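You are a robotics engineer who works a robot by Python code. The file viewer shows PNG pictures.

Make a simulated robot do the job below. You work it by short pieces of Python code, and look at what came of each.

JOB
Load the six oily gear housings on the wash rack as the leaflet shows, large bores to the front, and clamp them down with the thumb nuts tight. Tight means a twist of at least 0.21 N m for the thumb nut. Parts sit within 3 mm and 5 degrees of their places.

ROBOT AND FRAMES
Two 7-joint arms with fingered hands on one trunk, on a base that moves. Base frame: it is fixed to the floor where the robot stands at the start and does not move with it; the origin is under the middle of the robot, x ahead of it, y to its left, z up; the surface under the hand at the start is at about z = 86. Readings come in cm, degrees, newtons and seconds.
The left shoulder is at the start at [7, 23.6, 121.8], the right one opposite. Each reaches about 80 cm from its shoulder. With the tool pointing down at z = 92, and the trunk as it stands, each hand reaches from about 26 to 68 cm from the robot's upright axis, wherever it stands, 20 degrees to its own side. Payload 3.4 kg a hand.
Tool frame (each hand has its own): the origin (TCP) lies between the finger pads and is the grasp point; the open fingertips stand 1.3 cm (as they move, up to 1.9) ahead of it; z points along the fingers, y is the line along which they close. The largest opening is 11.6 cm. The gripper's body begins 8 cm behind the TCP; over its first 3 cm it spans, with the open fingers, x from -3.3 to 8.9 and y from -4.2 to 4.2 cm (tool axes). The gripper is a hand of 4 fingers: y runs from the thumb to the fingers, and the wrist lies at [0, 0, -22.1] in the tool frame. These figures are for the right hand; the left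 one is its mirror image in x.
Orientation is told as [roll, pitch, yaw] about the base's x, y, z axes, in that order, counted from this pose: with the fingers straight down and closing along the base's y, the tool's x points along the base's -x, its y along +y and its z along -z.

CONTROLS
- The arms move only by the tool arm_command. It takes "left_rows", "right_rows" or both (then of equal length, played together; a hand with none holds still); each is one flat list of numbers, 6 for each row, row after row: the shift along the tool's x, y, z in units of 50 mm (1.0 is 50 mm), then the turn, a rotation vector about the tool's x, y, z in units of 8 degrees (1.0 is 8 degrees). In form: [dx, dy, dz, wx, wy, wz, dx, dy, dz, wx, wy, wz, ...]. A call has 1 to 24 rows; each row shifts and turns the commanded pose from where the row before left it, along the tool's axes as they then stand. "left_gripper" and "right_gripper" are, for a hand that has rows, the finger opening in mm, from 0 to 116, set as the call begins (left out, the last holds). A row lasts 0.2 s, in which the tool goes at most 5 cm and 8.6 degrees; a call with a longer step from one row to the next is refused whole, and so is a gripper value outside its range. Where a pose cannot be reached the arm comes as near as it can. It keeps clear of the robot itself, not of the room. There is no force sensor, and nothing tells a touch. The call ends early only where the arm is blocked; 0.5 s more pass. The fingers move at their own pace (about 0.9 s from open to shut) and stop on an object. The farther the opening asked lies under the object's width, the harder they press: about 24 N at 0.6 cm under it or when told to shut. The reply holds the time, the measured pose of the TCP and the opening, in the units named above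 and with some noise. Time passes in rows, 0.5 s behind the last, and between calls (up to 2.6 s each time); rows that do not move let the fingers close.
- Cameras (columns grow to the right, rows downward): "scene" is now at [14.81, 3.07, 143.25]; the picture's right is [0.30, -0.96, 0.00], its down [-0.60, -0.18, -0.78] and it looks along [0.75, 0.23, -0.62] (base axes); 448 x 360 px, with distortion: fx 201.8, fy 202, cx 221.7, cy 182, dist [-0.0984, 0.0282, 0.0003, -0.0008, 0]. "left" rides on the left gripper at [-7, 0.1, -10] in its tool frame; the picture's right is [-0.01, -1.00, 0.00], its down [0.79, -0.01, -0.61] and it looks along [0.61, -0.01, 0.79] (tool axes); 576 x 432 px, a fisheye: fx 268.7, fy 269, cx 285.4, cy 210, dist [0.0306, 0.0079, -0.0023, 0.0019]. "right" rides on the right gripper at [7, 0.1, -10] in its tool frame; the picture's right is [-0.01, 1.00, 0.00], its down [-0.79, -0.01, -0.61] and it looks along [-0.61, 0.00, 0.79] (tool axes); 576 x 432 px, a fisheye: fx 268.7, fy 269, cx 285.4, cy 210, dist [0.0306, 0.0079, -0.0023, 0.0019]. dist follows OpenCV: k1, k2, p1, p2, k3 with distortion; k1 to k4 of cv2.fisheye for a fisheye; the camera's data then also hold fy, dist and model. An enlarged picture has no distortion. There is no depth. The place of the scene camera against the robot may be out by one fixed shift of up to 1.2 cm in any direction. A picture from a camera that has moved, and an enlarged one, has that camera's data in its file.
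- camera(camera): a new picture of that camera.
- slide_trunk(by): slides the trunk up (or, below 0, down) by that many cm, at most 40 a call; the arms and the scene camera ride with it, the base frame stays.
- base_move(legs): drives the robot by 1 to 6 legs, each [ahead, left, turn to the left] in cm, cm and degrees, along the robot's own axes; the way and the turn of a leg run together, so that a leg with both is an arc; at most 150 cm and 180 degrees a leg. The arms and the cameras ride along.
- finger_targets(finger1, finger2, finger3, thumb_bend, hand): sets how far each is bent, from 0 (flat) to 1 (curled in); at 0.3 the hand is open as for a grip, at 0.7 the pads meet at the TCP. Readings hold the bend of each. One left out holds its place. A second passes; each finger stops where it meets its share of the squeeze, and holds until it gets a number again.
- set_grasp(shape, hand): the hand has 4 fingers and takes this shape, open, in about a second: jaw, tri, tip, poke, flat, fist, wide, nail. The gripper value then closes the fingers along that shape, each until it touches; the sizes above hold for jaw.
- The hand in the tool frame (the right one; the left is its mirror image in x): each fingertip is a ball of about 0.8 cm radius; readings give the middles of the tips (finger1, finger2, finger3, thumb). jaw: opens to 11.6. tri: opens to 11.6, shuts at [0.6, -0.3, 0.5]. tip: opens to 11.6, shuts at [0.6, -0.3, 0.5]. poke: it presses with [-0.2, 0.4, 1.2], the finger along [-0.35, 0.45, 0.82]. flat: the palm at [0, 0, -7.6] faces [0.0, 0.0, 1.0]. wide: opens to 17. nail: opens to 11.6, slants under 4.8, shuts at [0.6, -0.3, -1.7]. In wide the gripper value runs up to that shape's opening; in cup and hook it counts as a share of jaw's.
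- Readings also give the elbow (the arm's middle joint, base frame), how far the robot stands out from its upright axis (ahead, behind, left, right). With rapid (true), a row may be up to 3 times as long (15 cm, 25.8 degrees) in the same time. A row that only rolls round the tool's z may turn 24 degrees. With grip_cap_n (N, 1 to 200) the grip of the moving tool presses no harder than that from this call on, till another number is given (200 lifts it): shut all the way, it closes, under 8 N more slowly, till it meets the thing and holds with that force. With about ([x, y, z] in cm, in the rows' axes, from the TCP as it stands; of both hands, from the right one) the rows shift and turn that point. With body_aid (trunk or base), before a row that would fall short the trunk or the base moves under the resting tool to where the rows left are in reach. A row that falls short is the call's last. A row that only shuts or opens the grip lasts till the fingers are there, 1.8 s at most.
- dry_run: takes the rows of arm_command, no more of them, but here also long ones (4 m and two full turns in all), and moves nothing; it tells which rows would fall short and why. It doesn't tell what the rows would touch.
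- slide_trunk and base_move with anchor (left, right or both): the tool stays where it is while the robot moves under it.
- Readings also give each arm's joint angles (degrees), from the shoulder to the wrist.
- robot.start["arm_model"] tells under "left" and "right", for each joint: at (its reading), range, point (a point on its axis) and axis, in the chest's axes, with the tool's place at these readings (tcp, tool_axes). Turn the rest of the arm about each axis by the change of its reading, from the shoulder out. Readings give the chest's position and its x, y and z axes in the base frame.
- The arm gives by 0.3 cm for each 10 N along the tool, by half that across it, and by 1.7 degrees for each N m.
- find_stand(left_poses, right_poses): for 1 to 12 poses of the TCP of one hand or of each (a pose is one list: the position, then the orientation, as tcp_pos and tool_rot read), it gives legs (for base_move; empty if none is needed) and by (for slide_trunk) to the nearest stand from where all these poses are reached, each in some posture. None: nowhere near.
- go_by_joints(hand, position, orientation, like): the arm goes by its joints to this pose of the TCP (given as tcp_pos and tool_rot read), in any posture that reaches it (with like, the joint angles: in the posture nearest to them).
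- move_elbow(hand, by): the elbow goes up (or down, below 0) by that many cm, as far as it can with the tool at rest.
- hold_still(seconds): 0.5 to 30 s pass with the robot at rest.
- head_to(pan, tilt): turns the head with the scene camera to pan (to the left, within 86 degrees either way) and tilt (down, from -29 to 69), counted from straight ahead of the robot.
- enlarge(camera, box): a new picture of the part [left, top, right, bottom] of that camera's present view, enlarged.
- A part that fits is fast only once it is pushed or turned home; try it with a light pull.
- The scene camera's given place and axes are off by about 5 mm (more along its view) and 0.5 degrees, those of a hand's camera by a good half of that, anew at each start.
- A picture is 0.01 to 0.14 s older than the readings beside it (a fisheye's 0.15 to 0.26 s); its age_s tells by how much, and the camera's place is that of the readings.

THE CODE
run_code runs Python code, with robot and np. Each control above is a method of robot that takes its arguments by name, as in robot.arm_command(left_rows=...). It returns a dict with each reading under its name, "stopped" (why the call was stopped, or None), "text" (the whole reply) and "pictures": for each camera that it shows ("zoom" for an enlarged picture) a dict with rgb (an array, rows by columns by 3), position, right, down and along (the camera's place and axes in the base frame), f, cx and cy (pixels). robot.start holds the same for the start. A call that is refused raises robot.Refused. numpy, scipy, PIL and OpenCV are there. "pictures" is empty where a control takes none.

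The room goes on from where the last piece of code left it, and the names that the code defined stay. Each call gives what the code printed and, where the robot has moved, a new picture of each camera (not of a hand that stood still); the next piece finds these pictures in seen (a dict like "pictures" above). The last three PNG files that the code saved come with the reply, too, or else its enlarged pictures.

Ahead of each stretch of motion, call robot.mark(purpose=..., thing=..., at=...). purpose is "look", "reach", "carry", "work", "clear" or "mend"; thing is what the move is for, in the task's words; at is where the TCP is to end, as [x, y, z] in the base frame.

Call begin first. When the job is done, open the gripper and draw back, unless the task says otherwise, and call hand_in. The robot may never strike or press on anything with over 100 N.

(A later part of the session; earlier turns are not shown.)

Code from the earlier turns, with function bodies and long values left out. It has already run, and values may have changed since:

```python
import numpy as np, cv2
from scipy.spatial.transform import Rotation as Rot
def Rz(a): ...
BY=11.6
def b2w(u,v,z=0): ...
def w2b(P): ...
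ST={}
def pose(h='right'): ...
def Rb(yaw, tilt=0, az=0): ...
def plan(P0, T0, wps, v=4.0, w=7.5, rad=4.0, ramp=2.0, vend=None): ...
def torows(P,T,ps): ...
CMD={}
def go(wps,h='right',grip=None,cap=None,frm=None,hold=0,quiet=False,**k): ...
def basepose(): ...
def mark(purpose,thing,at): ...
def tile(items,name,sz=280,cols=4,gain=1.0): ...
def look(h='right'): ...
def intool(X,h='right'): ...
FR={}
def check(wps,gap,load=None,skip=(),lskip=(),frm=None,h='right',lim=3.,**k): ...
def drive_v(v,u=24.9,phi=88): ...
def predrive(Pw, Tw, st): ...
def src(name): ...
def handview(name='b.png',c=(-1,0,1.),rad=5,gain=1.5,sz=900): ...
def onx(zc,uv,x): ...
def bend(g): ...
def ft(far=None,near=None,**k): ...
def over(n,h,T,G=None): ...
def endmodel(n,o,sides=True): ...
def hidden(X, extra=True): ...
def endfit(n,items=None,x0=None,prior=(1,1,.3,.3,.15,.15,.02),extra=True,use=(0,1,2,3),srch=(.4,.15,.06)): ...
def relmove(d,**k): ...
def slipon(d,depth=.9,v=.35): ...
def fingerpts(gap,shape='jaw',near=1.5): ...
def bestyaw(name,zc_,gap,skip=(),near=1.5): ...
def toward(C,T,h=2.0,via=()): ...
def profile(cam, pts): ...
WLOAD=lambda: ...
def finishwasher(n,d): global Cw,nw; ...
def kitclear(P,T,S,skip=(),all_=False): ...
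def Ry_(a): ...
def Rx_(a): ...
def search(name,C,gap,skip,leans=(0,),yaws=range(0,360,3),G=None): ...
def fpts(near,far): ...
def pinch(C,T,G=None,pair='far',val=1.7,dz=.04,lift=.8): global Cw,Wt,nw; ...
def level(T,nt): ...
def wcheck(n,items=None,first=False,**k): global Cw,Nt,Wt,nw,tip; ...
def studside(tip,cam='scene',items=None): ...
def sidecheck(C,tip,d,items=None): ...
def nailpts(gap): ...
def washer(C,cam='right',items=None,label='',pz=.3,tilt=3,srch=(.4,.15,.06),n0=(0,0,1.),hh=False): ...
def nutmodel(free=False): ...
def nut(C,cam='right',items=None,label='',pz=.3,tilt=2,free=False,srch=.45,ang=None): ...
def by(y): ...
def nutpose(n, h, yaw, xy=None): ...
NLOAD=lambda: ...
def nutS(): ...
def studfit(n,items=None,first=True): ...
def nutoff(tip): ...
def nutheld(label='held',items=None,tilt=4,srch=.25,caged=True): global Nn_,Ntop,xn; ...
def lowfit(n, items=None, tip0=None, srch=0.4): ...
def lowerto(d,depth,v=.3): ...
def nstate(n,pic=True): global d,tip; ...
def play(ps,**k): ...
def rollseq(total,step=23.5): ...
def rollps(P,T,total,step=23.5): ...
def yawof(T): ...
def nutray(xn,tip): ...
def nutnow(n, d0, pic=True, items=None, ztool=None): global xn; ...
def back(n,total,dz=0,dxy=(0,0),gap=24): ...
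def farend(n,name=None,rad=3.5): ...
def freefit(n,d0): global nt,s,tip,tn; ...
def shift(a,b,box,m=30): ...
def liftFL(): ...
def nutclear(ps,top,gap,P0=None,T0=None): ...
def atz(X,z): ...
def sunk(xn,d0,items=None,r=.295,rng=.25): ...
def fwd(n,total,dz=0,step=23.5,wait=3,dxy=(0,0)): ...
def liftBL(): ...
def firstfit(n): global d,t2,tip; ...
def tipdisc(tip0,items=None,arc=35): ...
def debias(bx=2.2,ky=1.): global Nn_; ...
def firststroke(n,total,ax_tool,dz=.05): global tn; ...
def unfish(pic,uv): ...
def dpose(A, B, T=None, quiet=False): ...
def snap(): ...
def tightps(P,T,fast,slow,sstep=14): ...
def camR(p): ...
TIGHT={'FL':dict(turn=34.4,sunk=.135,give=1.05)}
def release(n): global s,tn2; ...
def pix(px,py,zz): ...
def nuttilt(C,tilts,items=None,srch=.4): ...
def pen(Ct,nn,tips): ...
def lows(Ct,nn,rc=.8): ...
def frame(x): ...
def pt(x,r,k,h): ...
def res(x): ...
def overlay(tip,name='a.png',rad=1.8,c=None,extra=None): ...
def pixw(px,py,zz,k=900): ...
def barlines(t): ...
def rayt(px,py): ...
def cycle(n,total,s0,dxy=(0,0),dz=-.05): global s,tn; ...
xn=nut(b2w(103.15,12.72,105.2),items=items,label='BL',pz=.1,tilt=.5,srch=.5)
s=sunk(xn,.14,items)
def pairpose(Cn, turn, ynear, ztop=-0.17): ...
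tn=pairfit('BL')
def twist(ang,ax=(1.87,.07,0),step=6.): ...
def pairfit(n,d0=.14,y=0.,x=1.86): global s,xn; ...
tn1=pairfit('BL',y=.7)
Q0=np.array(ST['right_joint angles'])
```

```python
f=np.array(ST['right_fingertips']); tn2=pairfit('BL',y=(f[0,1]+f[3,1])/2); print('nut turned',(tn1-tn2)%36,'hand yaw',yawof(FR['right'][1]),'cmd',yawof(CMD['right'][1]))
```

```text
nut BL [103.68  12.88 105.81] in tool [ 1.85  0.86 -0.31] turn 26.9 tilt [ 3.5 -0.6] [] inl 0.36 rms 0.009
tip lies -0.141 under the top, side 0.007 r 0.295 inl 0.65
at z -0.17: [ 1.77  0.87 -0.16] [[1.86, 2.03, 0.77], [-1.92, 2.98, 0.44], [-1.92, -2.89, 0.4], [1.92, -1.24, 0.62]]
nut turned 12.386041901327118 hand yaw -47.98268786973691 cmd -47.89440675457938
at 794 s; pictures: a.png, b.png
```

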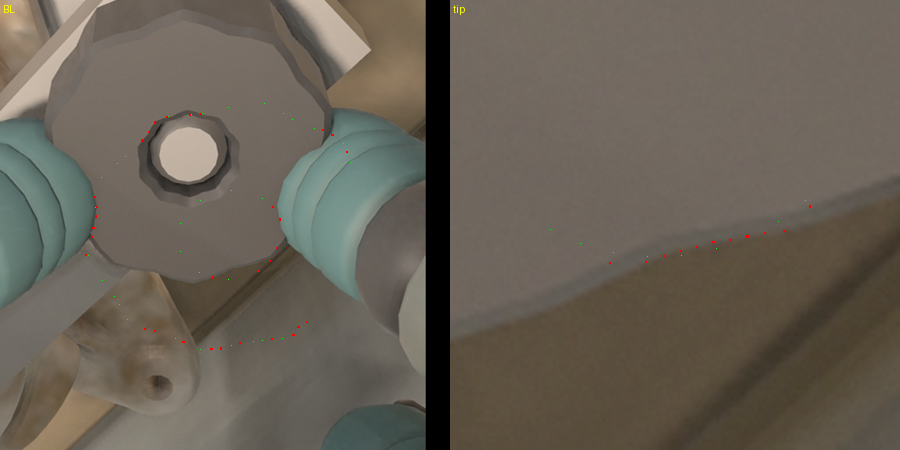

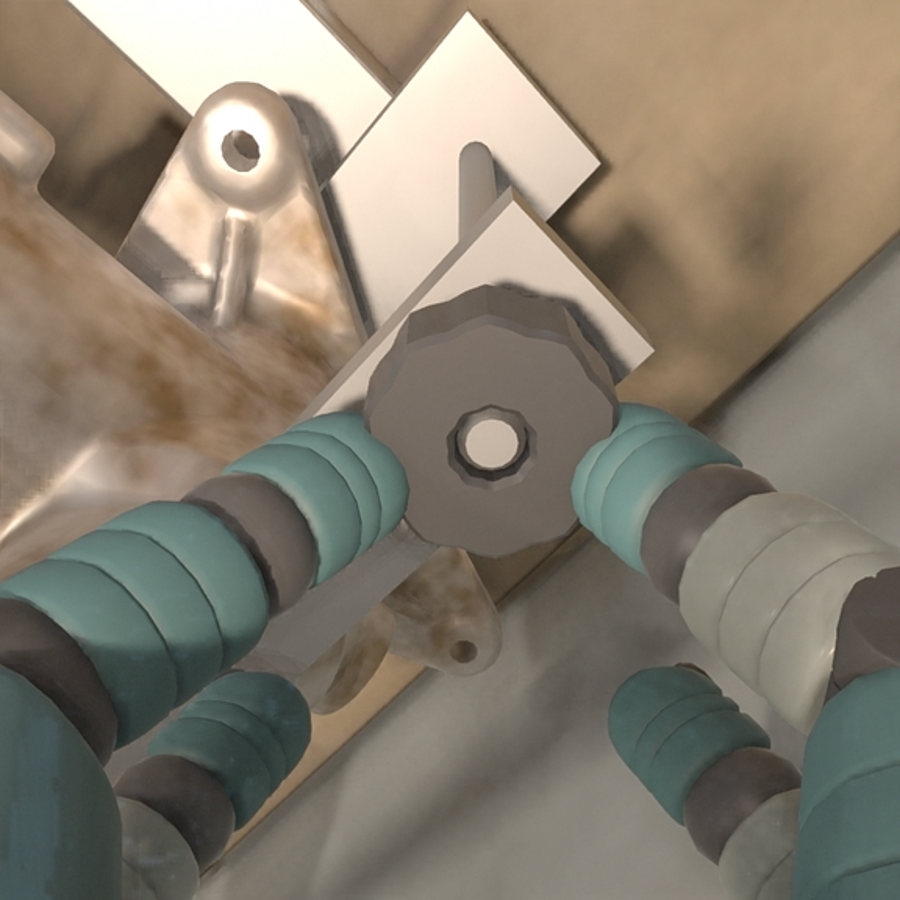

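```python
look(); P,T=FR['right']; items=[]; xn=nut(b2w(103.1,12.7,105.25),items=items,label='BL',pz=.1,tilt=.7,srch=.4); s=sunk(xn,.14,items); tile(items,'a.png',sz=450,gain=1.6); tn2=xn[3]%36; print('nut turned',(tn1-tn2)%36)
```

```text
nut BL [103.08  12.97 105.11] in tool [2.32 0.47 0.4 ] turn 1.4 tilt [-0.3  0.6] [] inl 0.84 rms 0.009
tip lies 0.078 under the top, side 0.001 r 0.295 inl 1.00
nut turned 1.9000118098949395
at 794 s; pictures: a.png
```

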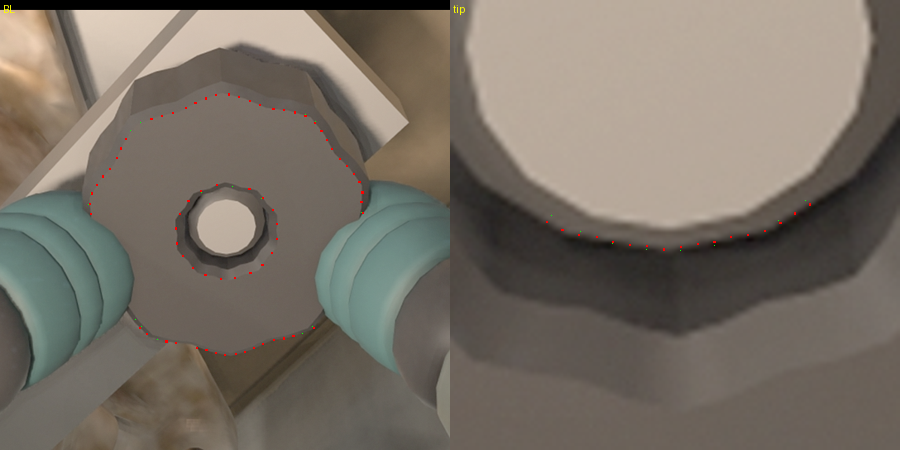

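```python
TIGHT['BL']=dict(turn=1.4)
st=(24.6,-60.6,88); Pw,Tw=pairpose(b2w(100.52,-43.28,105.2),4.0,60); Pw=Pw+[0,0,2.8]; Ph,Th=predrive(Pw,Tw,st); print(w2b(Ph),yawof(Th))
P,T=CMD['right']; y0=yawof(T)
wps=[(P+[0,0,3.0],Rb(y0+8),1.6),(Ph+[0,0,.3],Th)]
ps=[(P+[0,0,.4],T)]+plan(P+[0,0,.4],T,wps,rad=1.,w=8.4,ramp=1); c1=nutclear(ps,b2w(103.13,12.71,105.2),4.2); print(c1,len(ps)); check(wps,gap=4.2)
t=robot.dry_run(right_rows=torows(P,T,ps))['text'].split('\n')[0]; print(t)
if 'every row' in t and c1>.2:
    mark('clear','thumb nut',Ph); play(ps,right_gripper=42); look(); items=[]; xn=nut(b2w(103.13,12.71,105.2),items=items,label='BL',pz=.1,tilt=.5,srch=.4); tile(items,'a.png',sz=450,gain=1.6)
```

```text
[101.46  19.25 107.83] 64.3263745430714
0.5091891023923244 16
clearance: {'hand-studBL': (1.5, [104.0, 11.0, 106.0]), 'hand-BL': (2.3, [104.0, 11.0, 105.0]), 'hand-B': (-0.5, [104.0, 11.0, 105.0])}
every row is in reach
16 rows; err [-0.01 -0.19 -0.04] rot err [-0.1   0.1  -0.07] None
t=798.1 right tcp [ 95.55  39.07 108.09] bench [101.45  19.06 108.09] rot [ 0.1  0.1 64.4] gap 4.18 q [ 22 102 -65  50 -52  67  58] elbow [ 76.   6. 140.] chest z 137.34
nut BL [103.03  12.63 105.58] in tool [ 5.13 -4.13  2.49] turn 1.2 tilt [3.5 0.3] [] inl 0.69 rms 0.012
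at 798 s; pictures: scene, right, a.png
```

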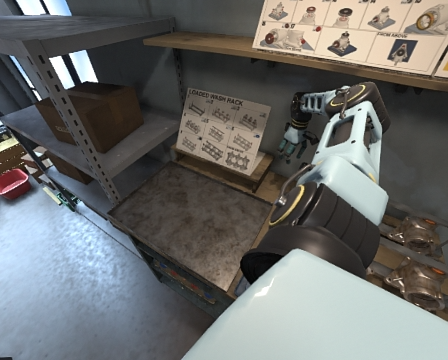

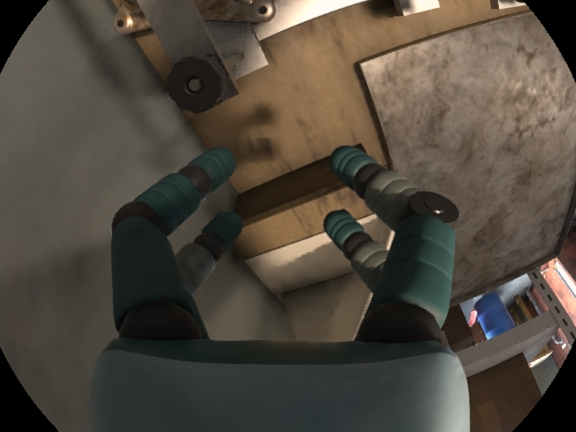

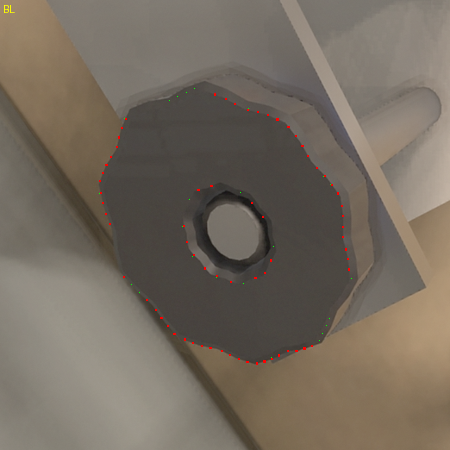

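```python
mark('reach','thumb nut',Pw); drive_v(st[1],u=st[0]); print(basepose())
items=[]; xn=nut(b2w(100.52,-43.28,105.2),items=items,label='BR',pz=.1,tilt=.5,srch=.7); s=sunk(xn,.14,items); tile(items,'a.png',sz=450,gain=1.6); handview('b.png',c=(1.5,0,2.5),rad=5.5); print(intool(atz(xn[:3],105.2)))
```

```text
leg [-61.2  -1.9   0.1] base [ 24.61 -60.86  88.21] odo [36.25, -54.84, 99.7] [ 24.48 -61.01   0.  ]
t=802.0 right tcp [107.58 -20.87 108.21] bench [101.19 -42.08 108.21] rot [ 0.1  0.  64.6] gap 4.18 q [ 22 102 -65  51 -52  67  58] elbow [ 76. -56. 141.] chest z 137.29
(np.float64(24.614630373886275), np.float64(-60.86256132925196), np.float64(88.20518663990234))
nut BR [100.51 -43.39 105.3 ] in tool [1.45 0.11 2.88] turn 3.1 tilt [-0.8 -0.3] [] inl 0.77 rms 0.010
tip lies 0.139 under the top, side -0.003 r 0.295 inl 1.00
[1.4  0.1  2.98]
at 802 s; pictures: scene, right, left, a.png, b.png
```

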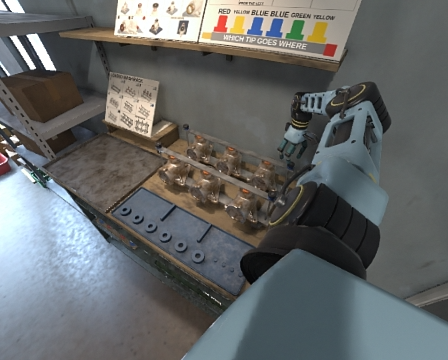

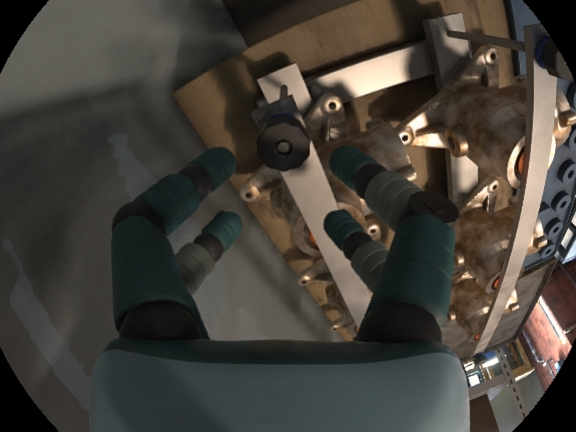

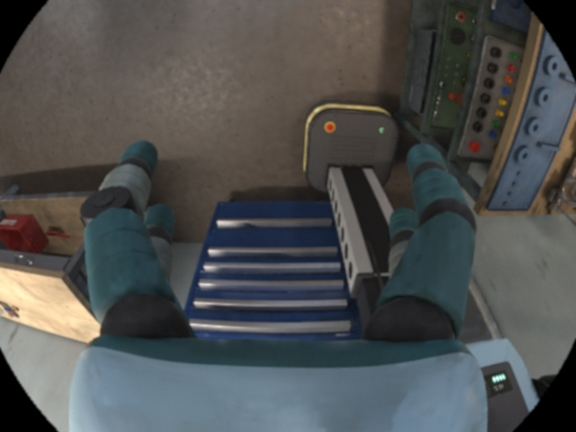

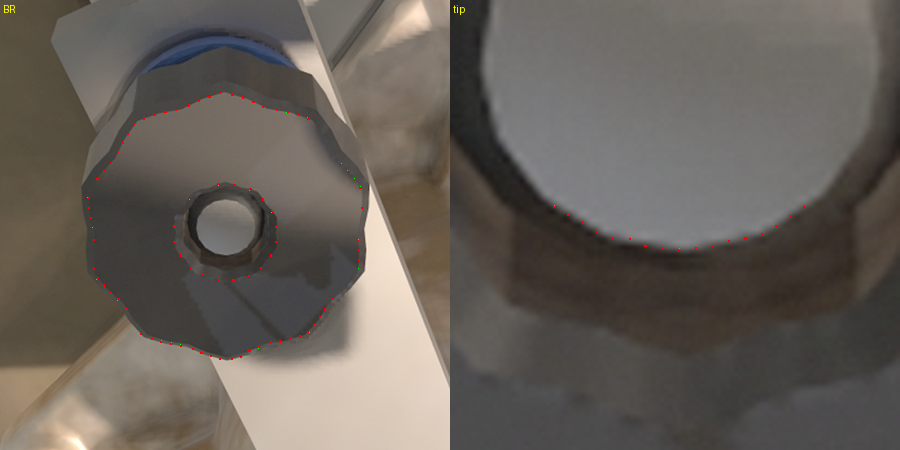

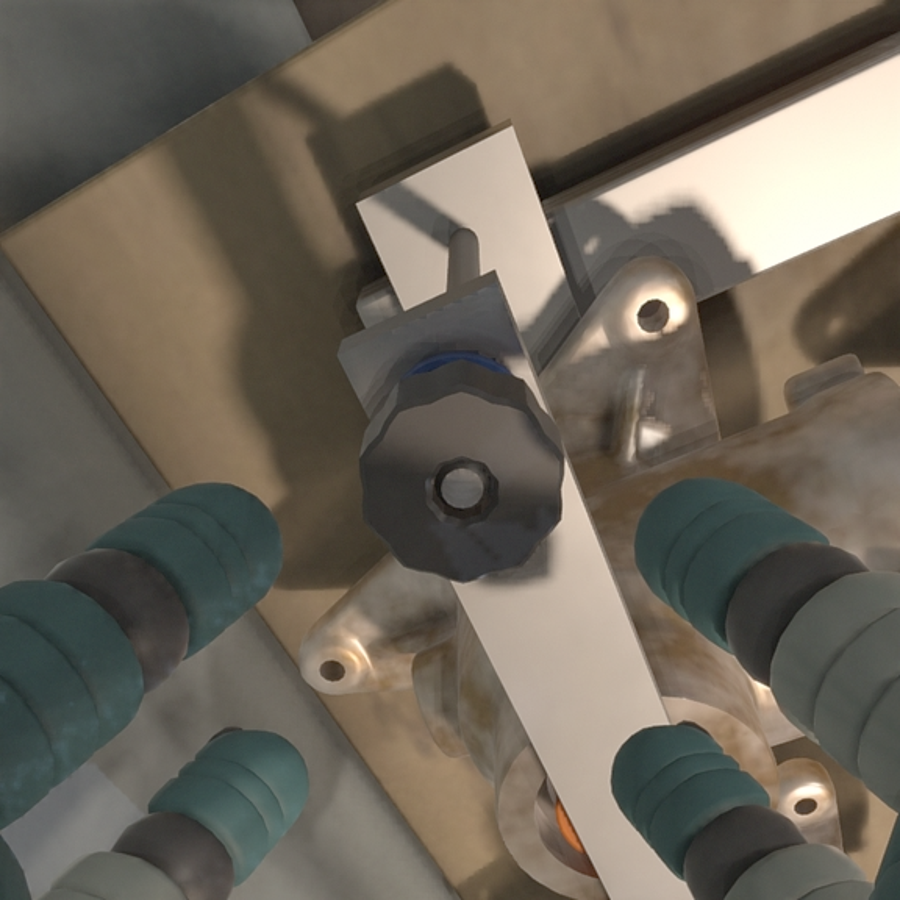

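```python
Pm,Tm=FR['right']; P,T=CMD['right']; Cn=P+Tm@np.array([1.41,.1,2.97]); Pg,Tg=pairpose(Cn,xn[3],yawof(T),ztop=-.25); print(w2b(Pg-P),yawof(Tg))
wps=[(np.r_[Pg[:2],P[2]-1.2],Tg,1.2),(Pg,Tg,.9)]
mark('reach','thumb nut',Pg); go(wps,frm=CMD['right'],w=8.3,rad=.3,ramp=1); Qf=np.array(ST['right_joint angles'])
```

```text
[ 0.13  0.44 -3.22] 63.50931957197326
5 rows; err [0.04 0.02 0.04]
t=803.6 right tcp [107.68 -20.42 105.01] bench [101.37 -41.65 105.01] rot [ 0.2  0.2 63.6] gap 4.18 q [ 21  96 -64  46 -53  66  58] elbow [ 76. -55. 138.] chest z 137.38
at 804 s; pictures: scene, right
```

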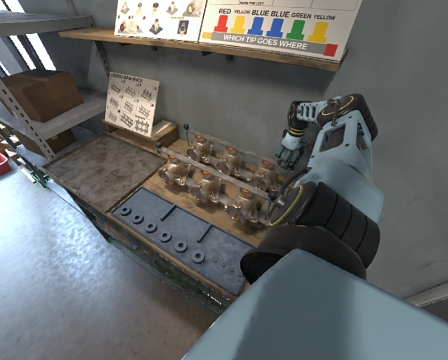

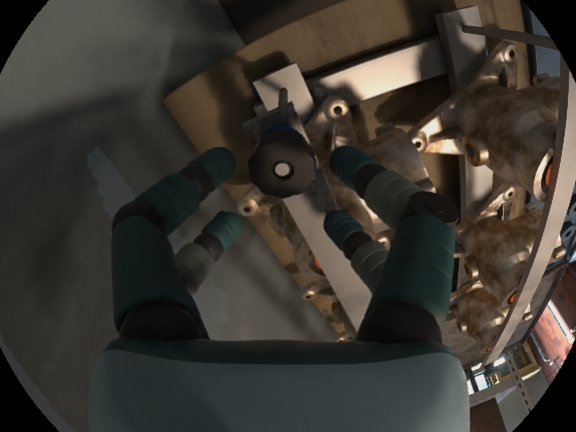

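```python
tn=pairfit('BR'); print(intool(atz(xn[:3],105.2)))
```

```text
nut BR [100.54 -43.14 105.31] in tool [ 1.89  0.06 -0.41] turn 3.7 tilt [0.3 1.8] [] inl 0.86 rms 0.011
tip lies 0.144 under the top, side 0.014 r 0.295 inl 1.00
at z -0.17: [ 1.76  0.06 -0.16] [[1.9, 3.03, 0.56], [-1.92, 2.98, 0.44], [-1.92, -2.96, 0.45], [1.91, -2.91, 0.48]]
[ 1.83  0.06 -0.3 ]
at 804 s; pictures: a.png, b.png
```

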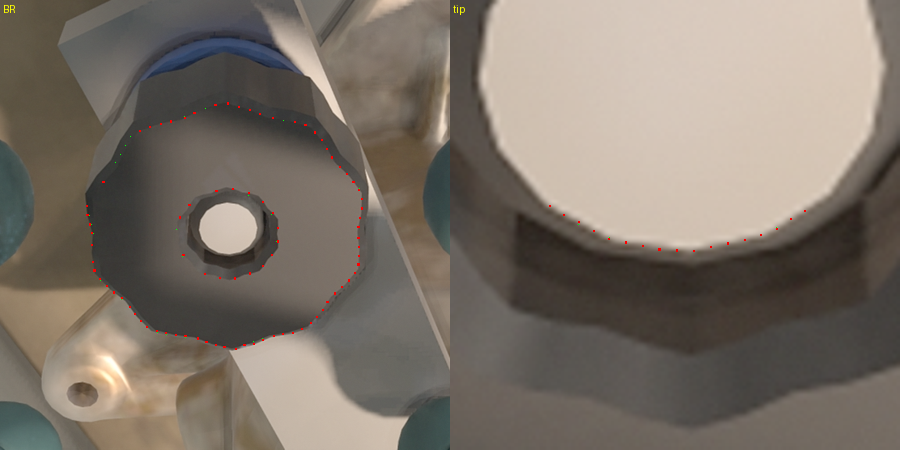

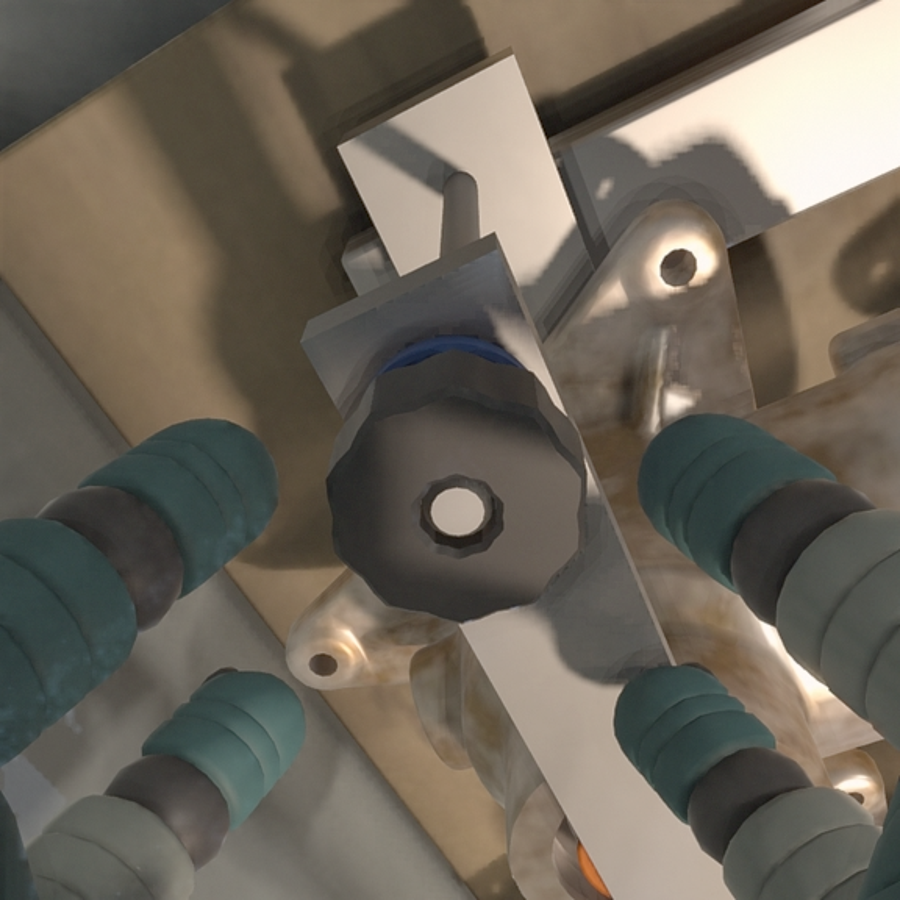

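```python
mark('work','thumb nut',CMD['right'][0]); ft(finger1=.7,thumb_bend=.645); twist(26,ax=(1.83,.06,0),step=6.5); Q0=np.array(ST['right_joint angles']); print(Q0,ST['right_fingertips'])
```

```text
t=805.0 gap 2.04 bend [0.65, 0.55, 0.55, 0.62] tips [[1.9, 1.41, 0.61], [-1.92, 2.98, 0.44], [-1.92, -2.96, 0.45], [1.88, -2.07, 0.59]] None
4 rows; err [-0.48  0.08  0.29] rot err [ 0.3  -0.   -0.19] None
t=807.1 right tcp [107.87 -20.87 105.26] bench [101.47 -42.13 105.26] rot [-0.3  0.  37.7] gap 1.88 q [ 20  96 -63  44 -52  66  82] elbow [ 76. -55. 138.] chest z 137.14
[ 19.5  96.  -63.1  44.  -52.2  66.2  82. ] [[1.93, 1.56, 0.63], [-1.92, 2.98, 0.44], [-1.92, -2.96, 0.45], [1.9, -1.86, 0.53]]
at 808 s; pictures: scene, right, left
```

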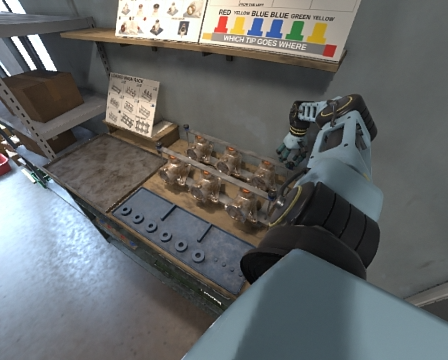

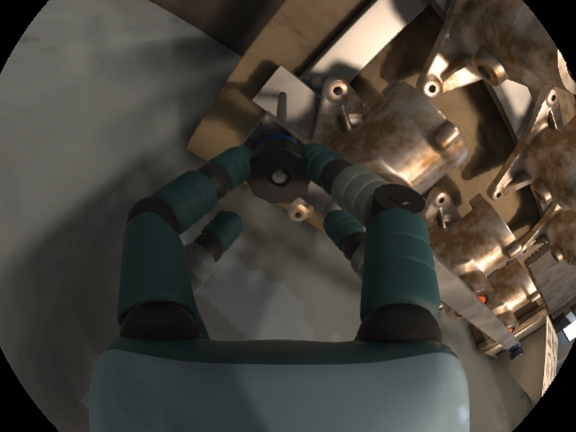

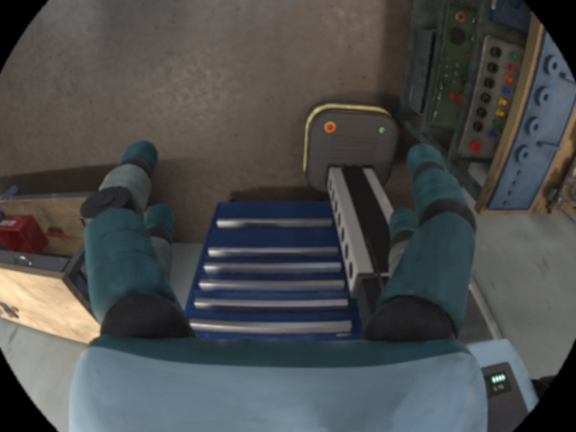

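```python
look(); items=[]; xn=nut(b2w(100.52,-43.25,105.25),items=items,label='BR',pz=.1,tilt=.7,srch=.45); tile(items,'a.png',sz=450,gain=1.6); handview('b.png',c=(1.5,0,1.),rad=5); tn1=xn[3]%36; print('nut turned',(tn-tn1)%36)
```

```text
nut BR [100.42 -43.36 105.5 ] in tool [ 1.47 -0.07 -0.33] turn 33.6 tilt [2.4 1.9] [] inl 0.85 rms 0.010
nut turned 6.047490722831689
at 813 s; pictures: a.png, b.png
```

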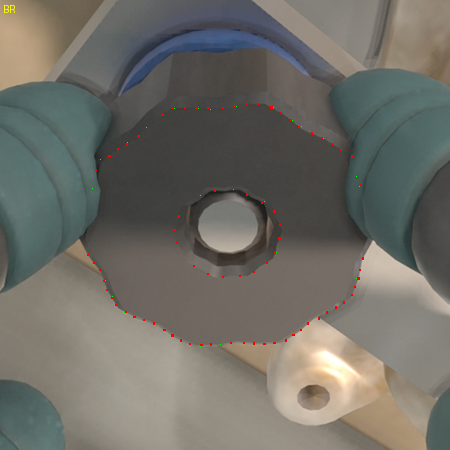

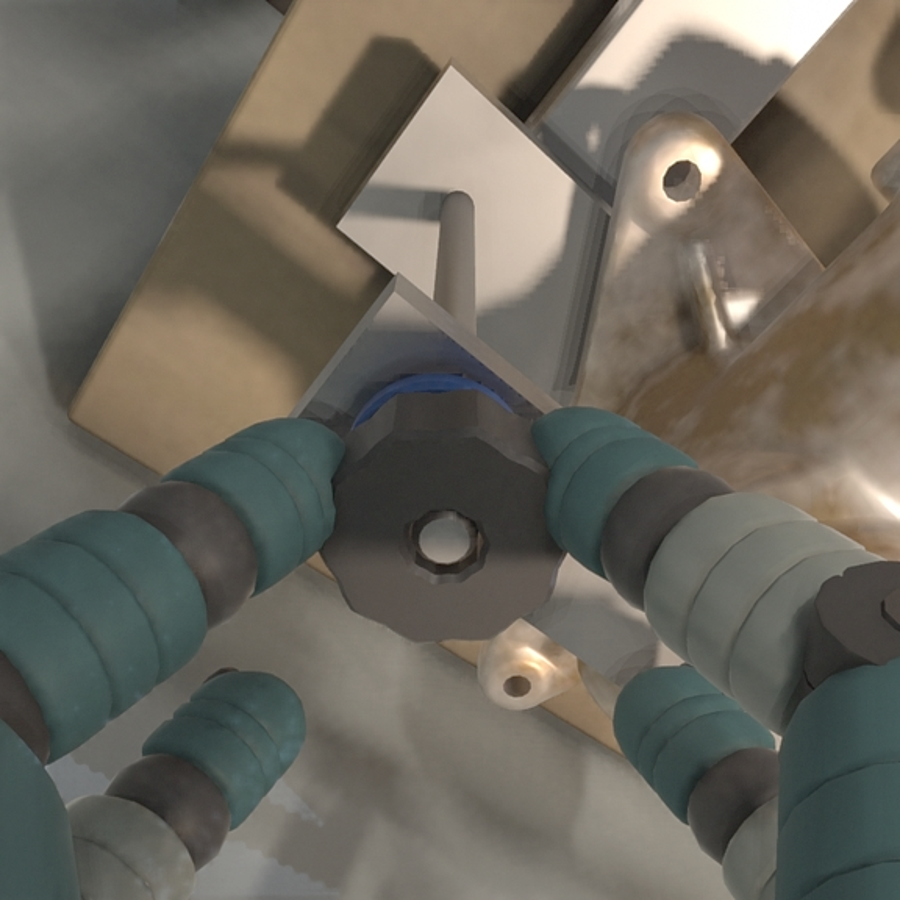

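```python
H2=snap(); P,T=CMD['right']; mark('clear','thumb nut',P); play([(P,T)]*2,right_gripper=42); Q1=np.array(ST['right_joint angles']); print('joints moved',(Q1-Q0).round(1))
```

```text
2 rows; err [-0.13  0.03 -0.  ] rot err [ 0.2  -0.1   0.01] None
t=817.6 right tcp [108.23 -20.84 104.97] bench [101.83 -42.18 104.97] rot [-0.2 -0.1 37.5] gap 4.22 q [ 20  96 -63  44 -52  66  82] elbow [ 76. -54. 138.] chest z 137.23
joints moved [ 0.  -0.1 -0.1 -0.2  0.1 -0.4  0.1]
at 818 s; pictures: scene, right
```

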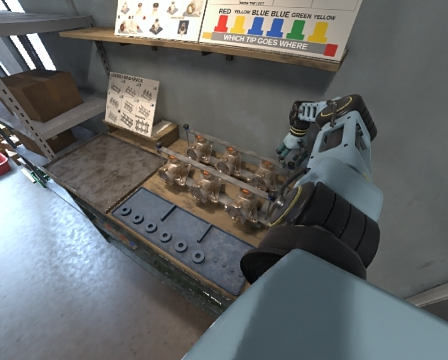

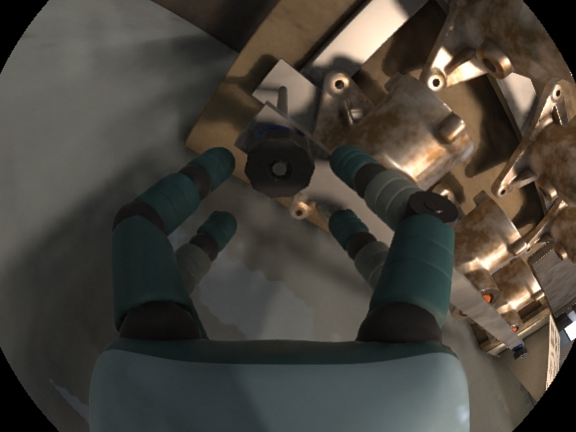

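```python
H3=snap(); x=dpose(H2,H3); tn2=pairfit('BR'); print('nut turned in all',(tn-tn2)%36)
```

```text
turn (deg, tool) [0.097, -0.045, 0.392] shift (cm, tool) [-0.601, -0.048, 0.358] n 339 med 0.18 px
nut BR [100.31 -43.43 105.77] in tool [ 2.1  -0.05 -0.74] turn 34.4 tilt [4.  0.2] [] inl 0.81 rms 0.010
tip lies 0.161 under the top, side 0.015 r 0.295 inl 1.00
at z -0.17: [ 1.79 -0.06 -0.17] [[1.86, 2.97, 0.49], [-1.9, 3.0, 0.41], [-1.92, -2.96, 0.45], [1.89, -2.87, 0.48]]
nut turned in all 5.316091103995099
at 818 s; pictures: a.png, b.png
```

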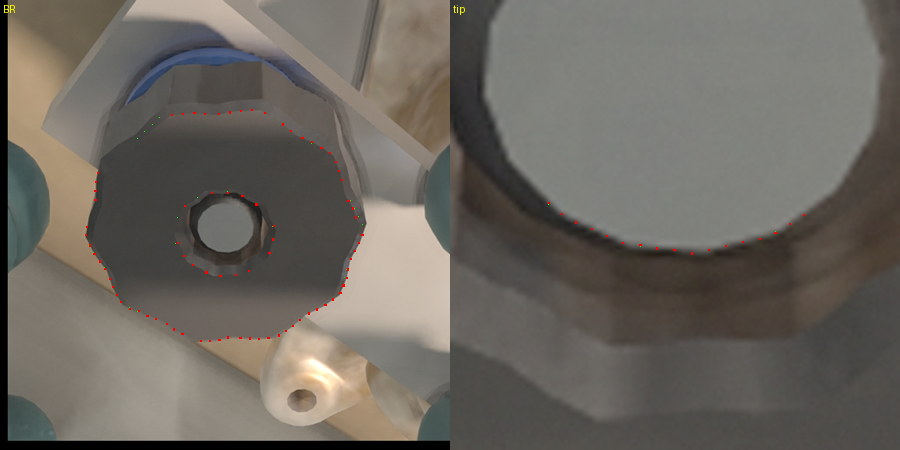

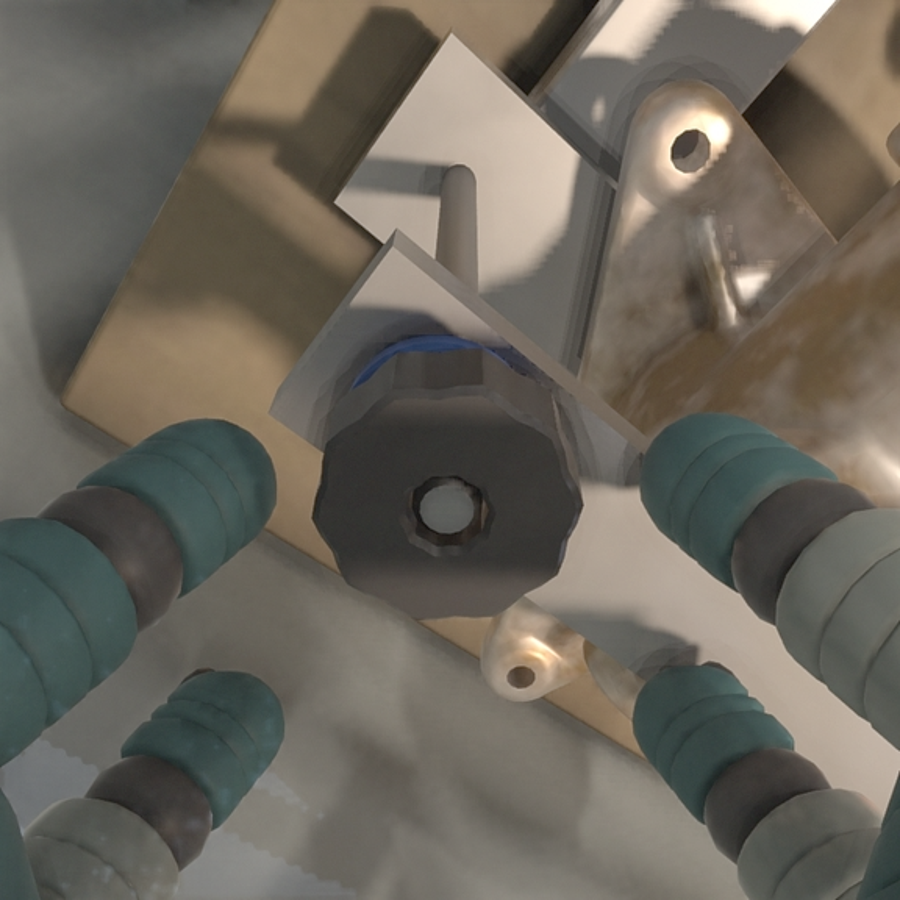

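```python
def cagepose(Cn,turn,ynear,ztop=-.3):
    y=(turn-BY)%36; y=y+36*round((ynear-y)/36); T1=Rb(y); return Cn-T1@np.array([-.02,0,ztop]),T1
Pm,Tm=FR['right']; P,T=CMD['right']; Cn=P+Tm@np.array([1.85,-.05,-.25]); Pg,Tg=cagepose(Cn,xn[3],25); print(w2b(Pg),yawof(Tg))
mark('reach','thumb nut',Pg); go([(Pg,Tg,.9)],frm=CMD['right'],w=8.3,ramp=1)
look(); P,T=FR['right']; items=[]; xn=nut(P+T@np.array([0,0,-.3]),items=items,label='BR',pz=.1,tilt=.7,srch=.35); tile(items,'a.png',sz=450,gain=1.6); tn=xn[3]%36; print(intool(atz(xn[:3],P[2]+.3)))
```

```text
[100.5  -43.38 104.92] 22.764172211208475
4 rows; err [-0.03  0.01 -0.06]
t=818.9 right tcp [107.14 -22.28 104.86] bench [100.47 -43.37 104.86] rot [-0.3 -0.1 22.8] gap 4.15 q [ 17 102 -69  54 -45  60  98] elbow [ 76. -55. 140.] chest z 137.23
nut BR [100.4  -43.47 105.63] in tool [ 0.18  0.1  -0.67] turn 33.4 tilt [2.9 1.4] [] inl 0.75 rms 0.010
[-0.1   0.09 -0.3 ]
at 819 s; pictures: scene, right, a.png
```

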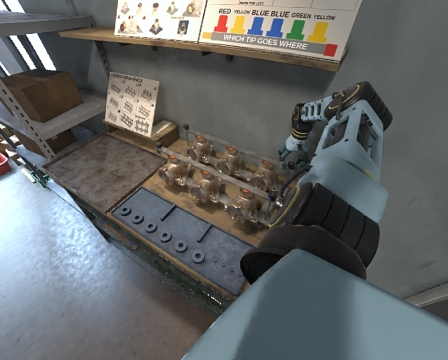

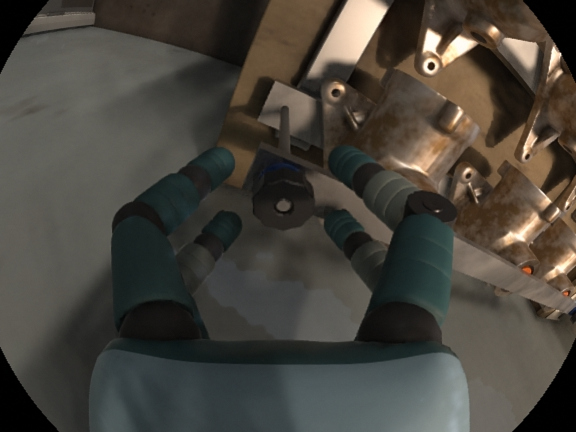

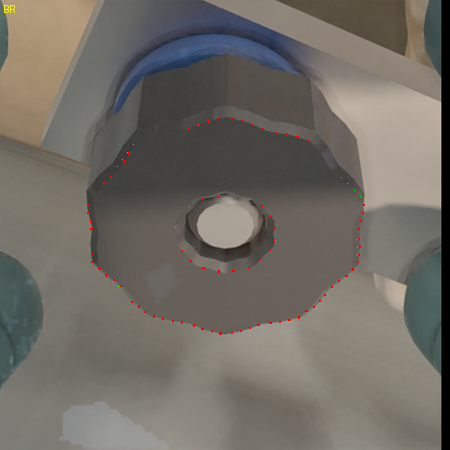

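```python
mark('work','thumb nut',CMD['right'][0]); ft(finger1=.735,finger2=.735,finger3=.735,thumb_bend=.735); Qa=np.array(ST['right_joint angles']); print(Qa,ST['robot x, y, heading'])
P,T=CMD['right']; Pm,Tm=pose(); print('err',w2b(Pm-P),np.degrees(Rot.from_matrix(T.T@Tm).as_rotvec()).round(2))
play([(P,T@Rz(a)) for a in (8,16,24,24)]); Q0=np.array(ST['right_joint angles']); print(Q0,'q7 lag',24-(Q0-Qa)[6],ST['right_fingertips'],ST['robot x, y, heading'])
H2=snap(); look(); items=[]; P,T=FR['right']; xn=nut(P+T@np.array([0,0,-.3]),items=items,label='BR',pz=.1,tilt=.7,srch=.35); tile(items,'a.png',sz=450,gain=1.6); print('nut turned',(tn-xn[3])%36); handview('b.png',c=(0,0,1.),rad=4)
```

```text
t=820.3 gap 0.0 bend [0.72, 0.72, 0.71, 0.69] tips [[1.91, 0.5, 0.2], [-1.94, 0.53, 0.29], [-1.89, -0.67, 0.23], [1.81, -0.74, 0.32]] None
[ 17.3 102.5 -68.9  53.6 -45.4  60.3  97.2] [36.26, -54.85, 99.6]
err [ 0.27 -0.41  0.51] [ 0.4  -0.4  -0.03]
4 rows; err [ 0.1  -0.39  0.38] rot err [ 0.1  -0.3  -0.04] None
t=822.1 right tcp [107.35 -22.65 105.3 ] bench [100.6  -43.77 105.3 ] rot [-0.1 -0.3 -1.2] gap 0.0 q [ 14 103 -67  54 -44  60 121] elbow [ 75. -55. 141.] chest z 137.29
[ 14.3 102.6 -67.4  53.6 -43.5  59.7 120.7] q7 lag 0.5 [[1.88, 0.44, 0.19], [-1.91, 0.41, 0.16], [-2.01, -0.85, 0.35], [1.88, -0.84, 0.47]] [36.24, -54.85, 99.7]
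nut BR [100.35 -43.44 105.65] in tool [ 0.14  0.43 -0.32] turn 25.1 tilt [-0.1 -0.1] [] inl 0.46 rms 0.011
nut turned 8.278069985980554
at 825 s; pictures: scene, right, a.png, b.png
```

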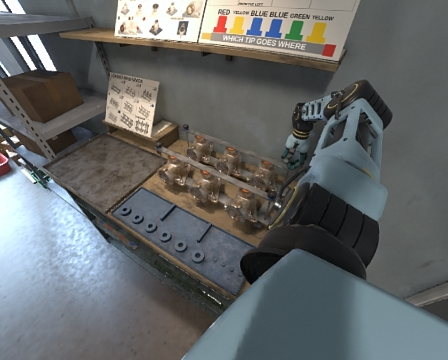

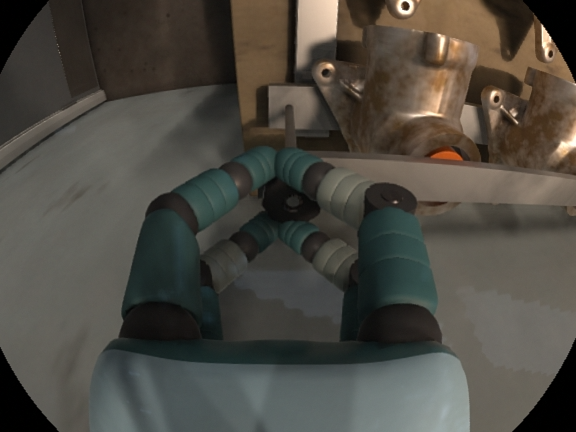

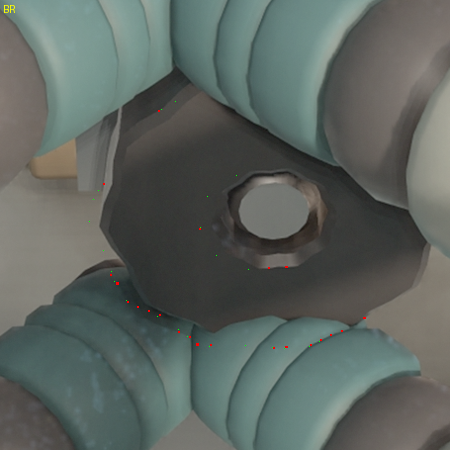

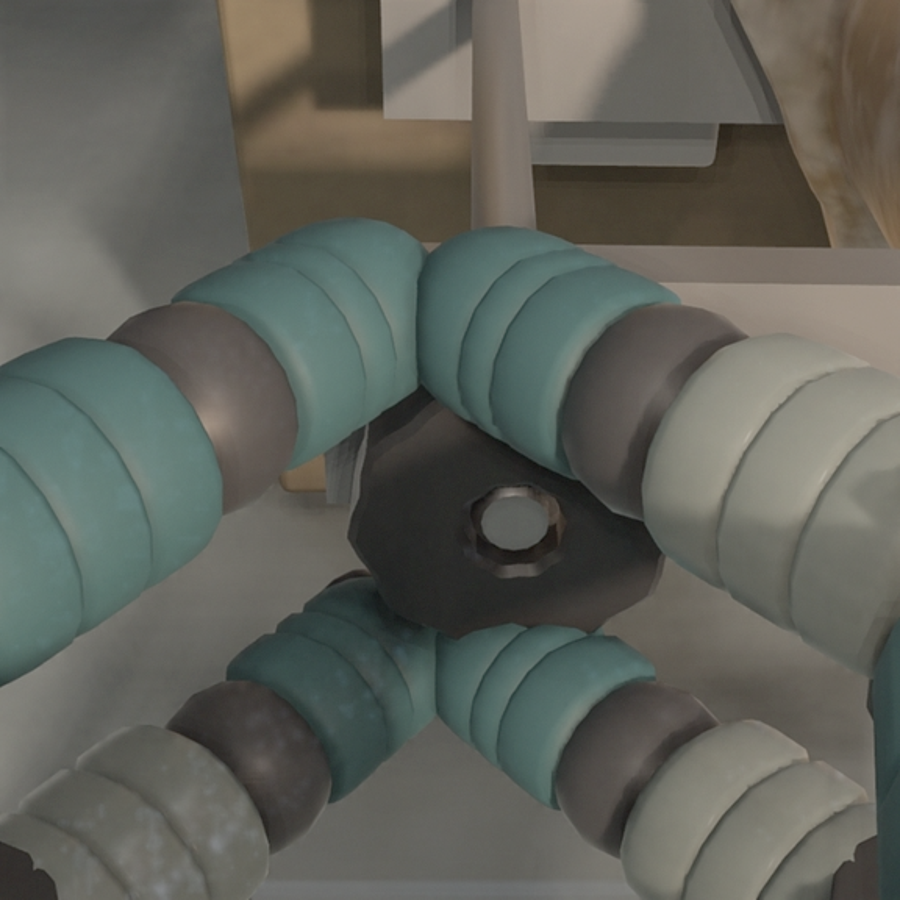

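```python
look(); items=[]; P,T=FR['right']; xn=nut(P+T@np.array([0,0.65,.1]),items=items,label='BR',pz=.1,tilt=.7,srch=.3); tile(items,'a.png',sz=650,gain=2); print('nut turned',(tn-xn[3])%36,ST['right_fingertips'])
```

```text
nut BR [100.49 -43.22 105.08] in tool [0.02 0.66 0.24] turn 33.6 tilt [0.3 0.1] [] inl 0.44 rms 0.010
nut turned 35.78539827220684 [[1.88, 0.44, 0.19], [-1.91, 0.41, 0.16], [-2.01, -0.85, 0.35], [1.88, -0.84, 0.47]]
at 829 s; pictures: a.png
```

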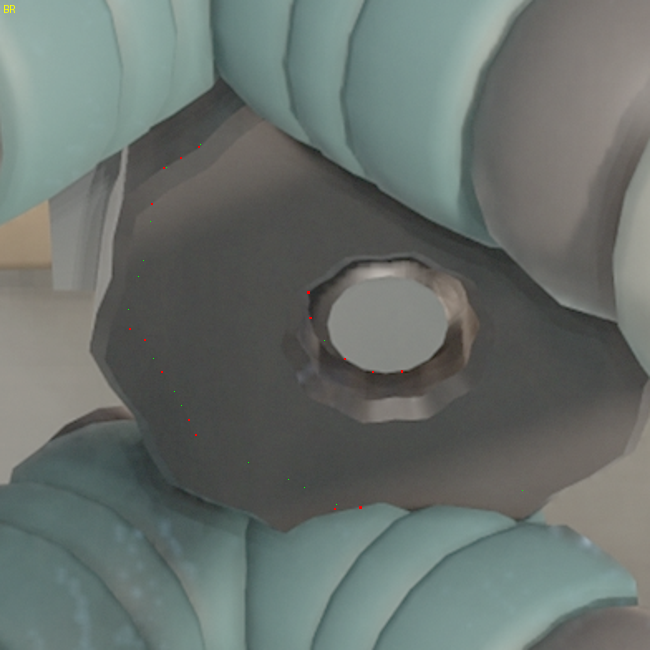

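```python
P,T=CMD['right']; mark('mend','thumb nut',P); P1=P+Rb(22.8)@np.array([-.04,.07,0]); play([(P,T),(P1,T)],right_gripper=23)
look(); items=[]; Pm,Tm=FR['right']; xn=nut(Pm+Tm@np.array([0,0,-.3]),items=items,label='BR',pz=.1,tilt=.7,srch=.35); tile(items,'a.png',sz=450,gain=1.6); print('nut turned',(tn-xn[3])%36,intool(atz(xn[:3],Pm[2]+.3)))
```

```text
2 rows; err [-0.07  0.08 -0.01] rot err [-0.1  -0.2  -0.04] None
t=831.3 right tcp [107.08 -22.14 104.91] bench [100.44 -43.22 104.91] rot [ 0.1 -0.2 -1.2] gap 2.37 q [ 14 102 -67  54 -43  59 121] elbow [ 76. -55. 141.] chest z 137.29
nut BR [100.34 -43.28 105.74] in tool [ 0.21 -0.05 -0.7 ] turn 32.6 tilt [ 3.5 -0.7] [] inl 0.80 rms 0.011
nut turned 0.7960436538974776 [-0.09 -0.06 -0.3 ]
at 831 s; pictures: scene, right, a.png
```

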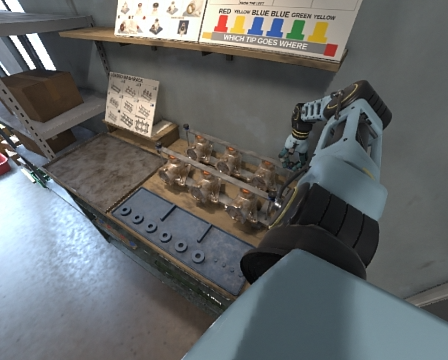

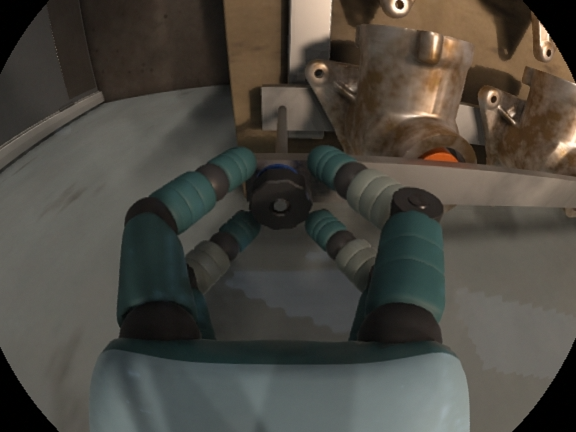

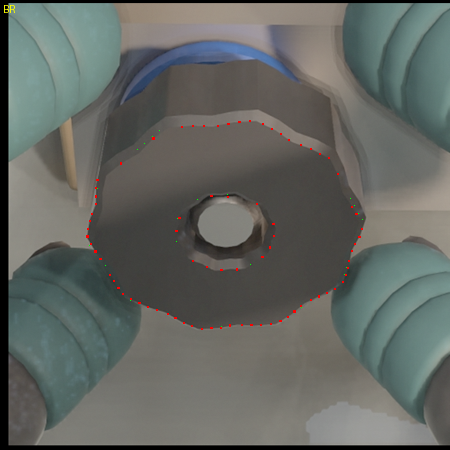

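```python
tn=xn[3]%36; P,T=CMD['right']; mark('work','thumb nut',P)
play([(P,T)]*4+[(P,T@Rz(a)) for a in (8,16,24,24)],right_gripper=0); Q0=np.array(ST['right_joint angles']); print(Q0,ST['right_fingertips'])
H2=snap(); look(); handview('b.png',c=(0,0,1.),rad=4)
P,T=CMD['right']; Pm,Tm=pose(); dev=T.T@(Pm-P); print('deflection (tool)',dev)
if np.abs(dev[:2]).max()<.35:
    mark('clear','thumb nut',P); play([(P,T)]*2,right_gripper=24); Q1=np.array(ST['right_joint angles']); print('joints moved',(Q1-Q0).round(1))
```

```text
8 rows; err [-0.37 -0.5   0.37] rot err [ 0.2  -0.3   0.06] None
t=834.1 right tcp [106.9  -22.77 105.29] bench [100.14 -43.8  105.29] rot [ -0.2  -0.3 -25.3] gap 0.02 q [ 11 103 -66  54 -42  59 144] elbow [ 76. -55. 141.] chest z 137.27
[ 11.  102.9 -65.5  53.9 -42.   59.4 144.5] [[1.83, -0.38, -0.1], [-1.85, -0.65, -0.14], [-1.94, -1.05, 0.54], [1.97, -0.89, 0.48]]
deflection (tool) [ 0.12 -0.61 -0.37]
at 836 s; pictures: scene, right, left, b.png
```

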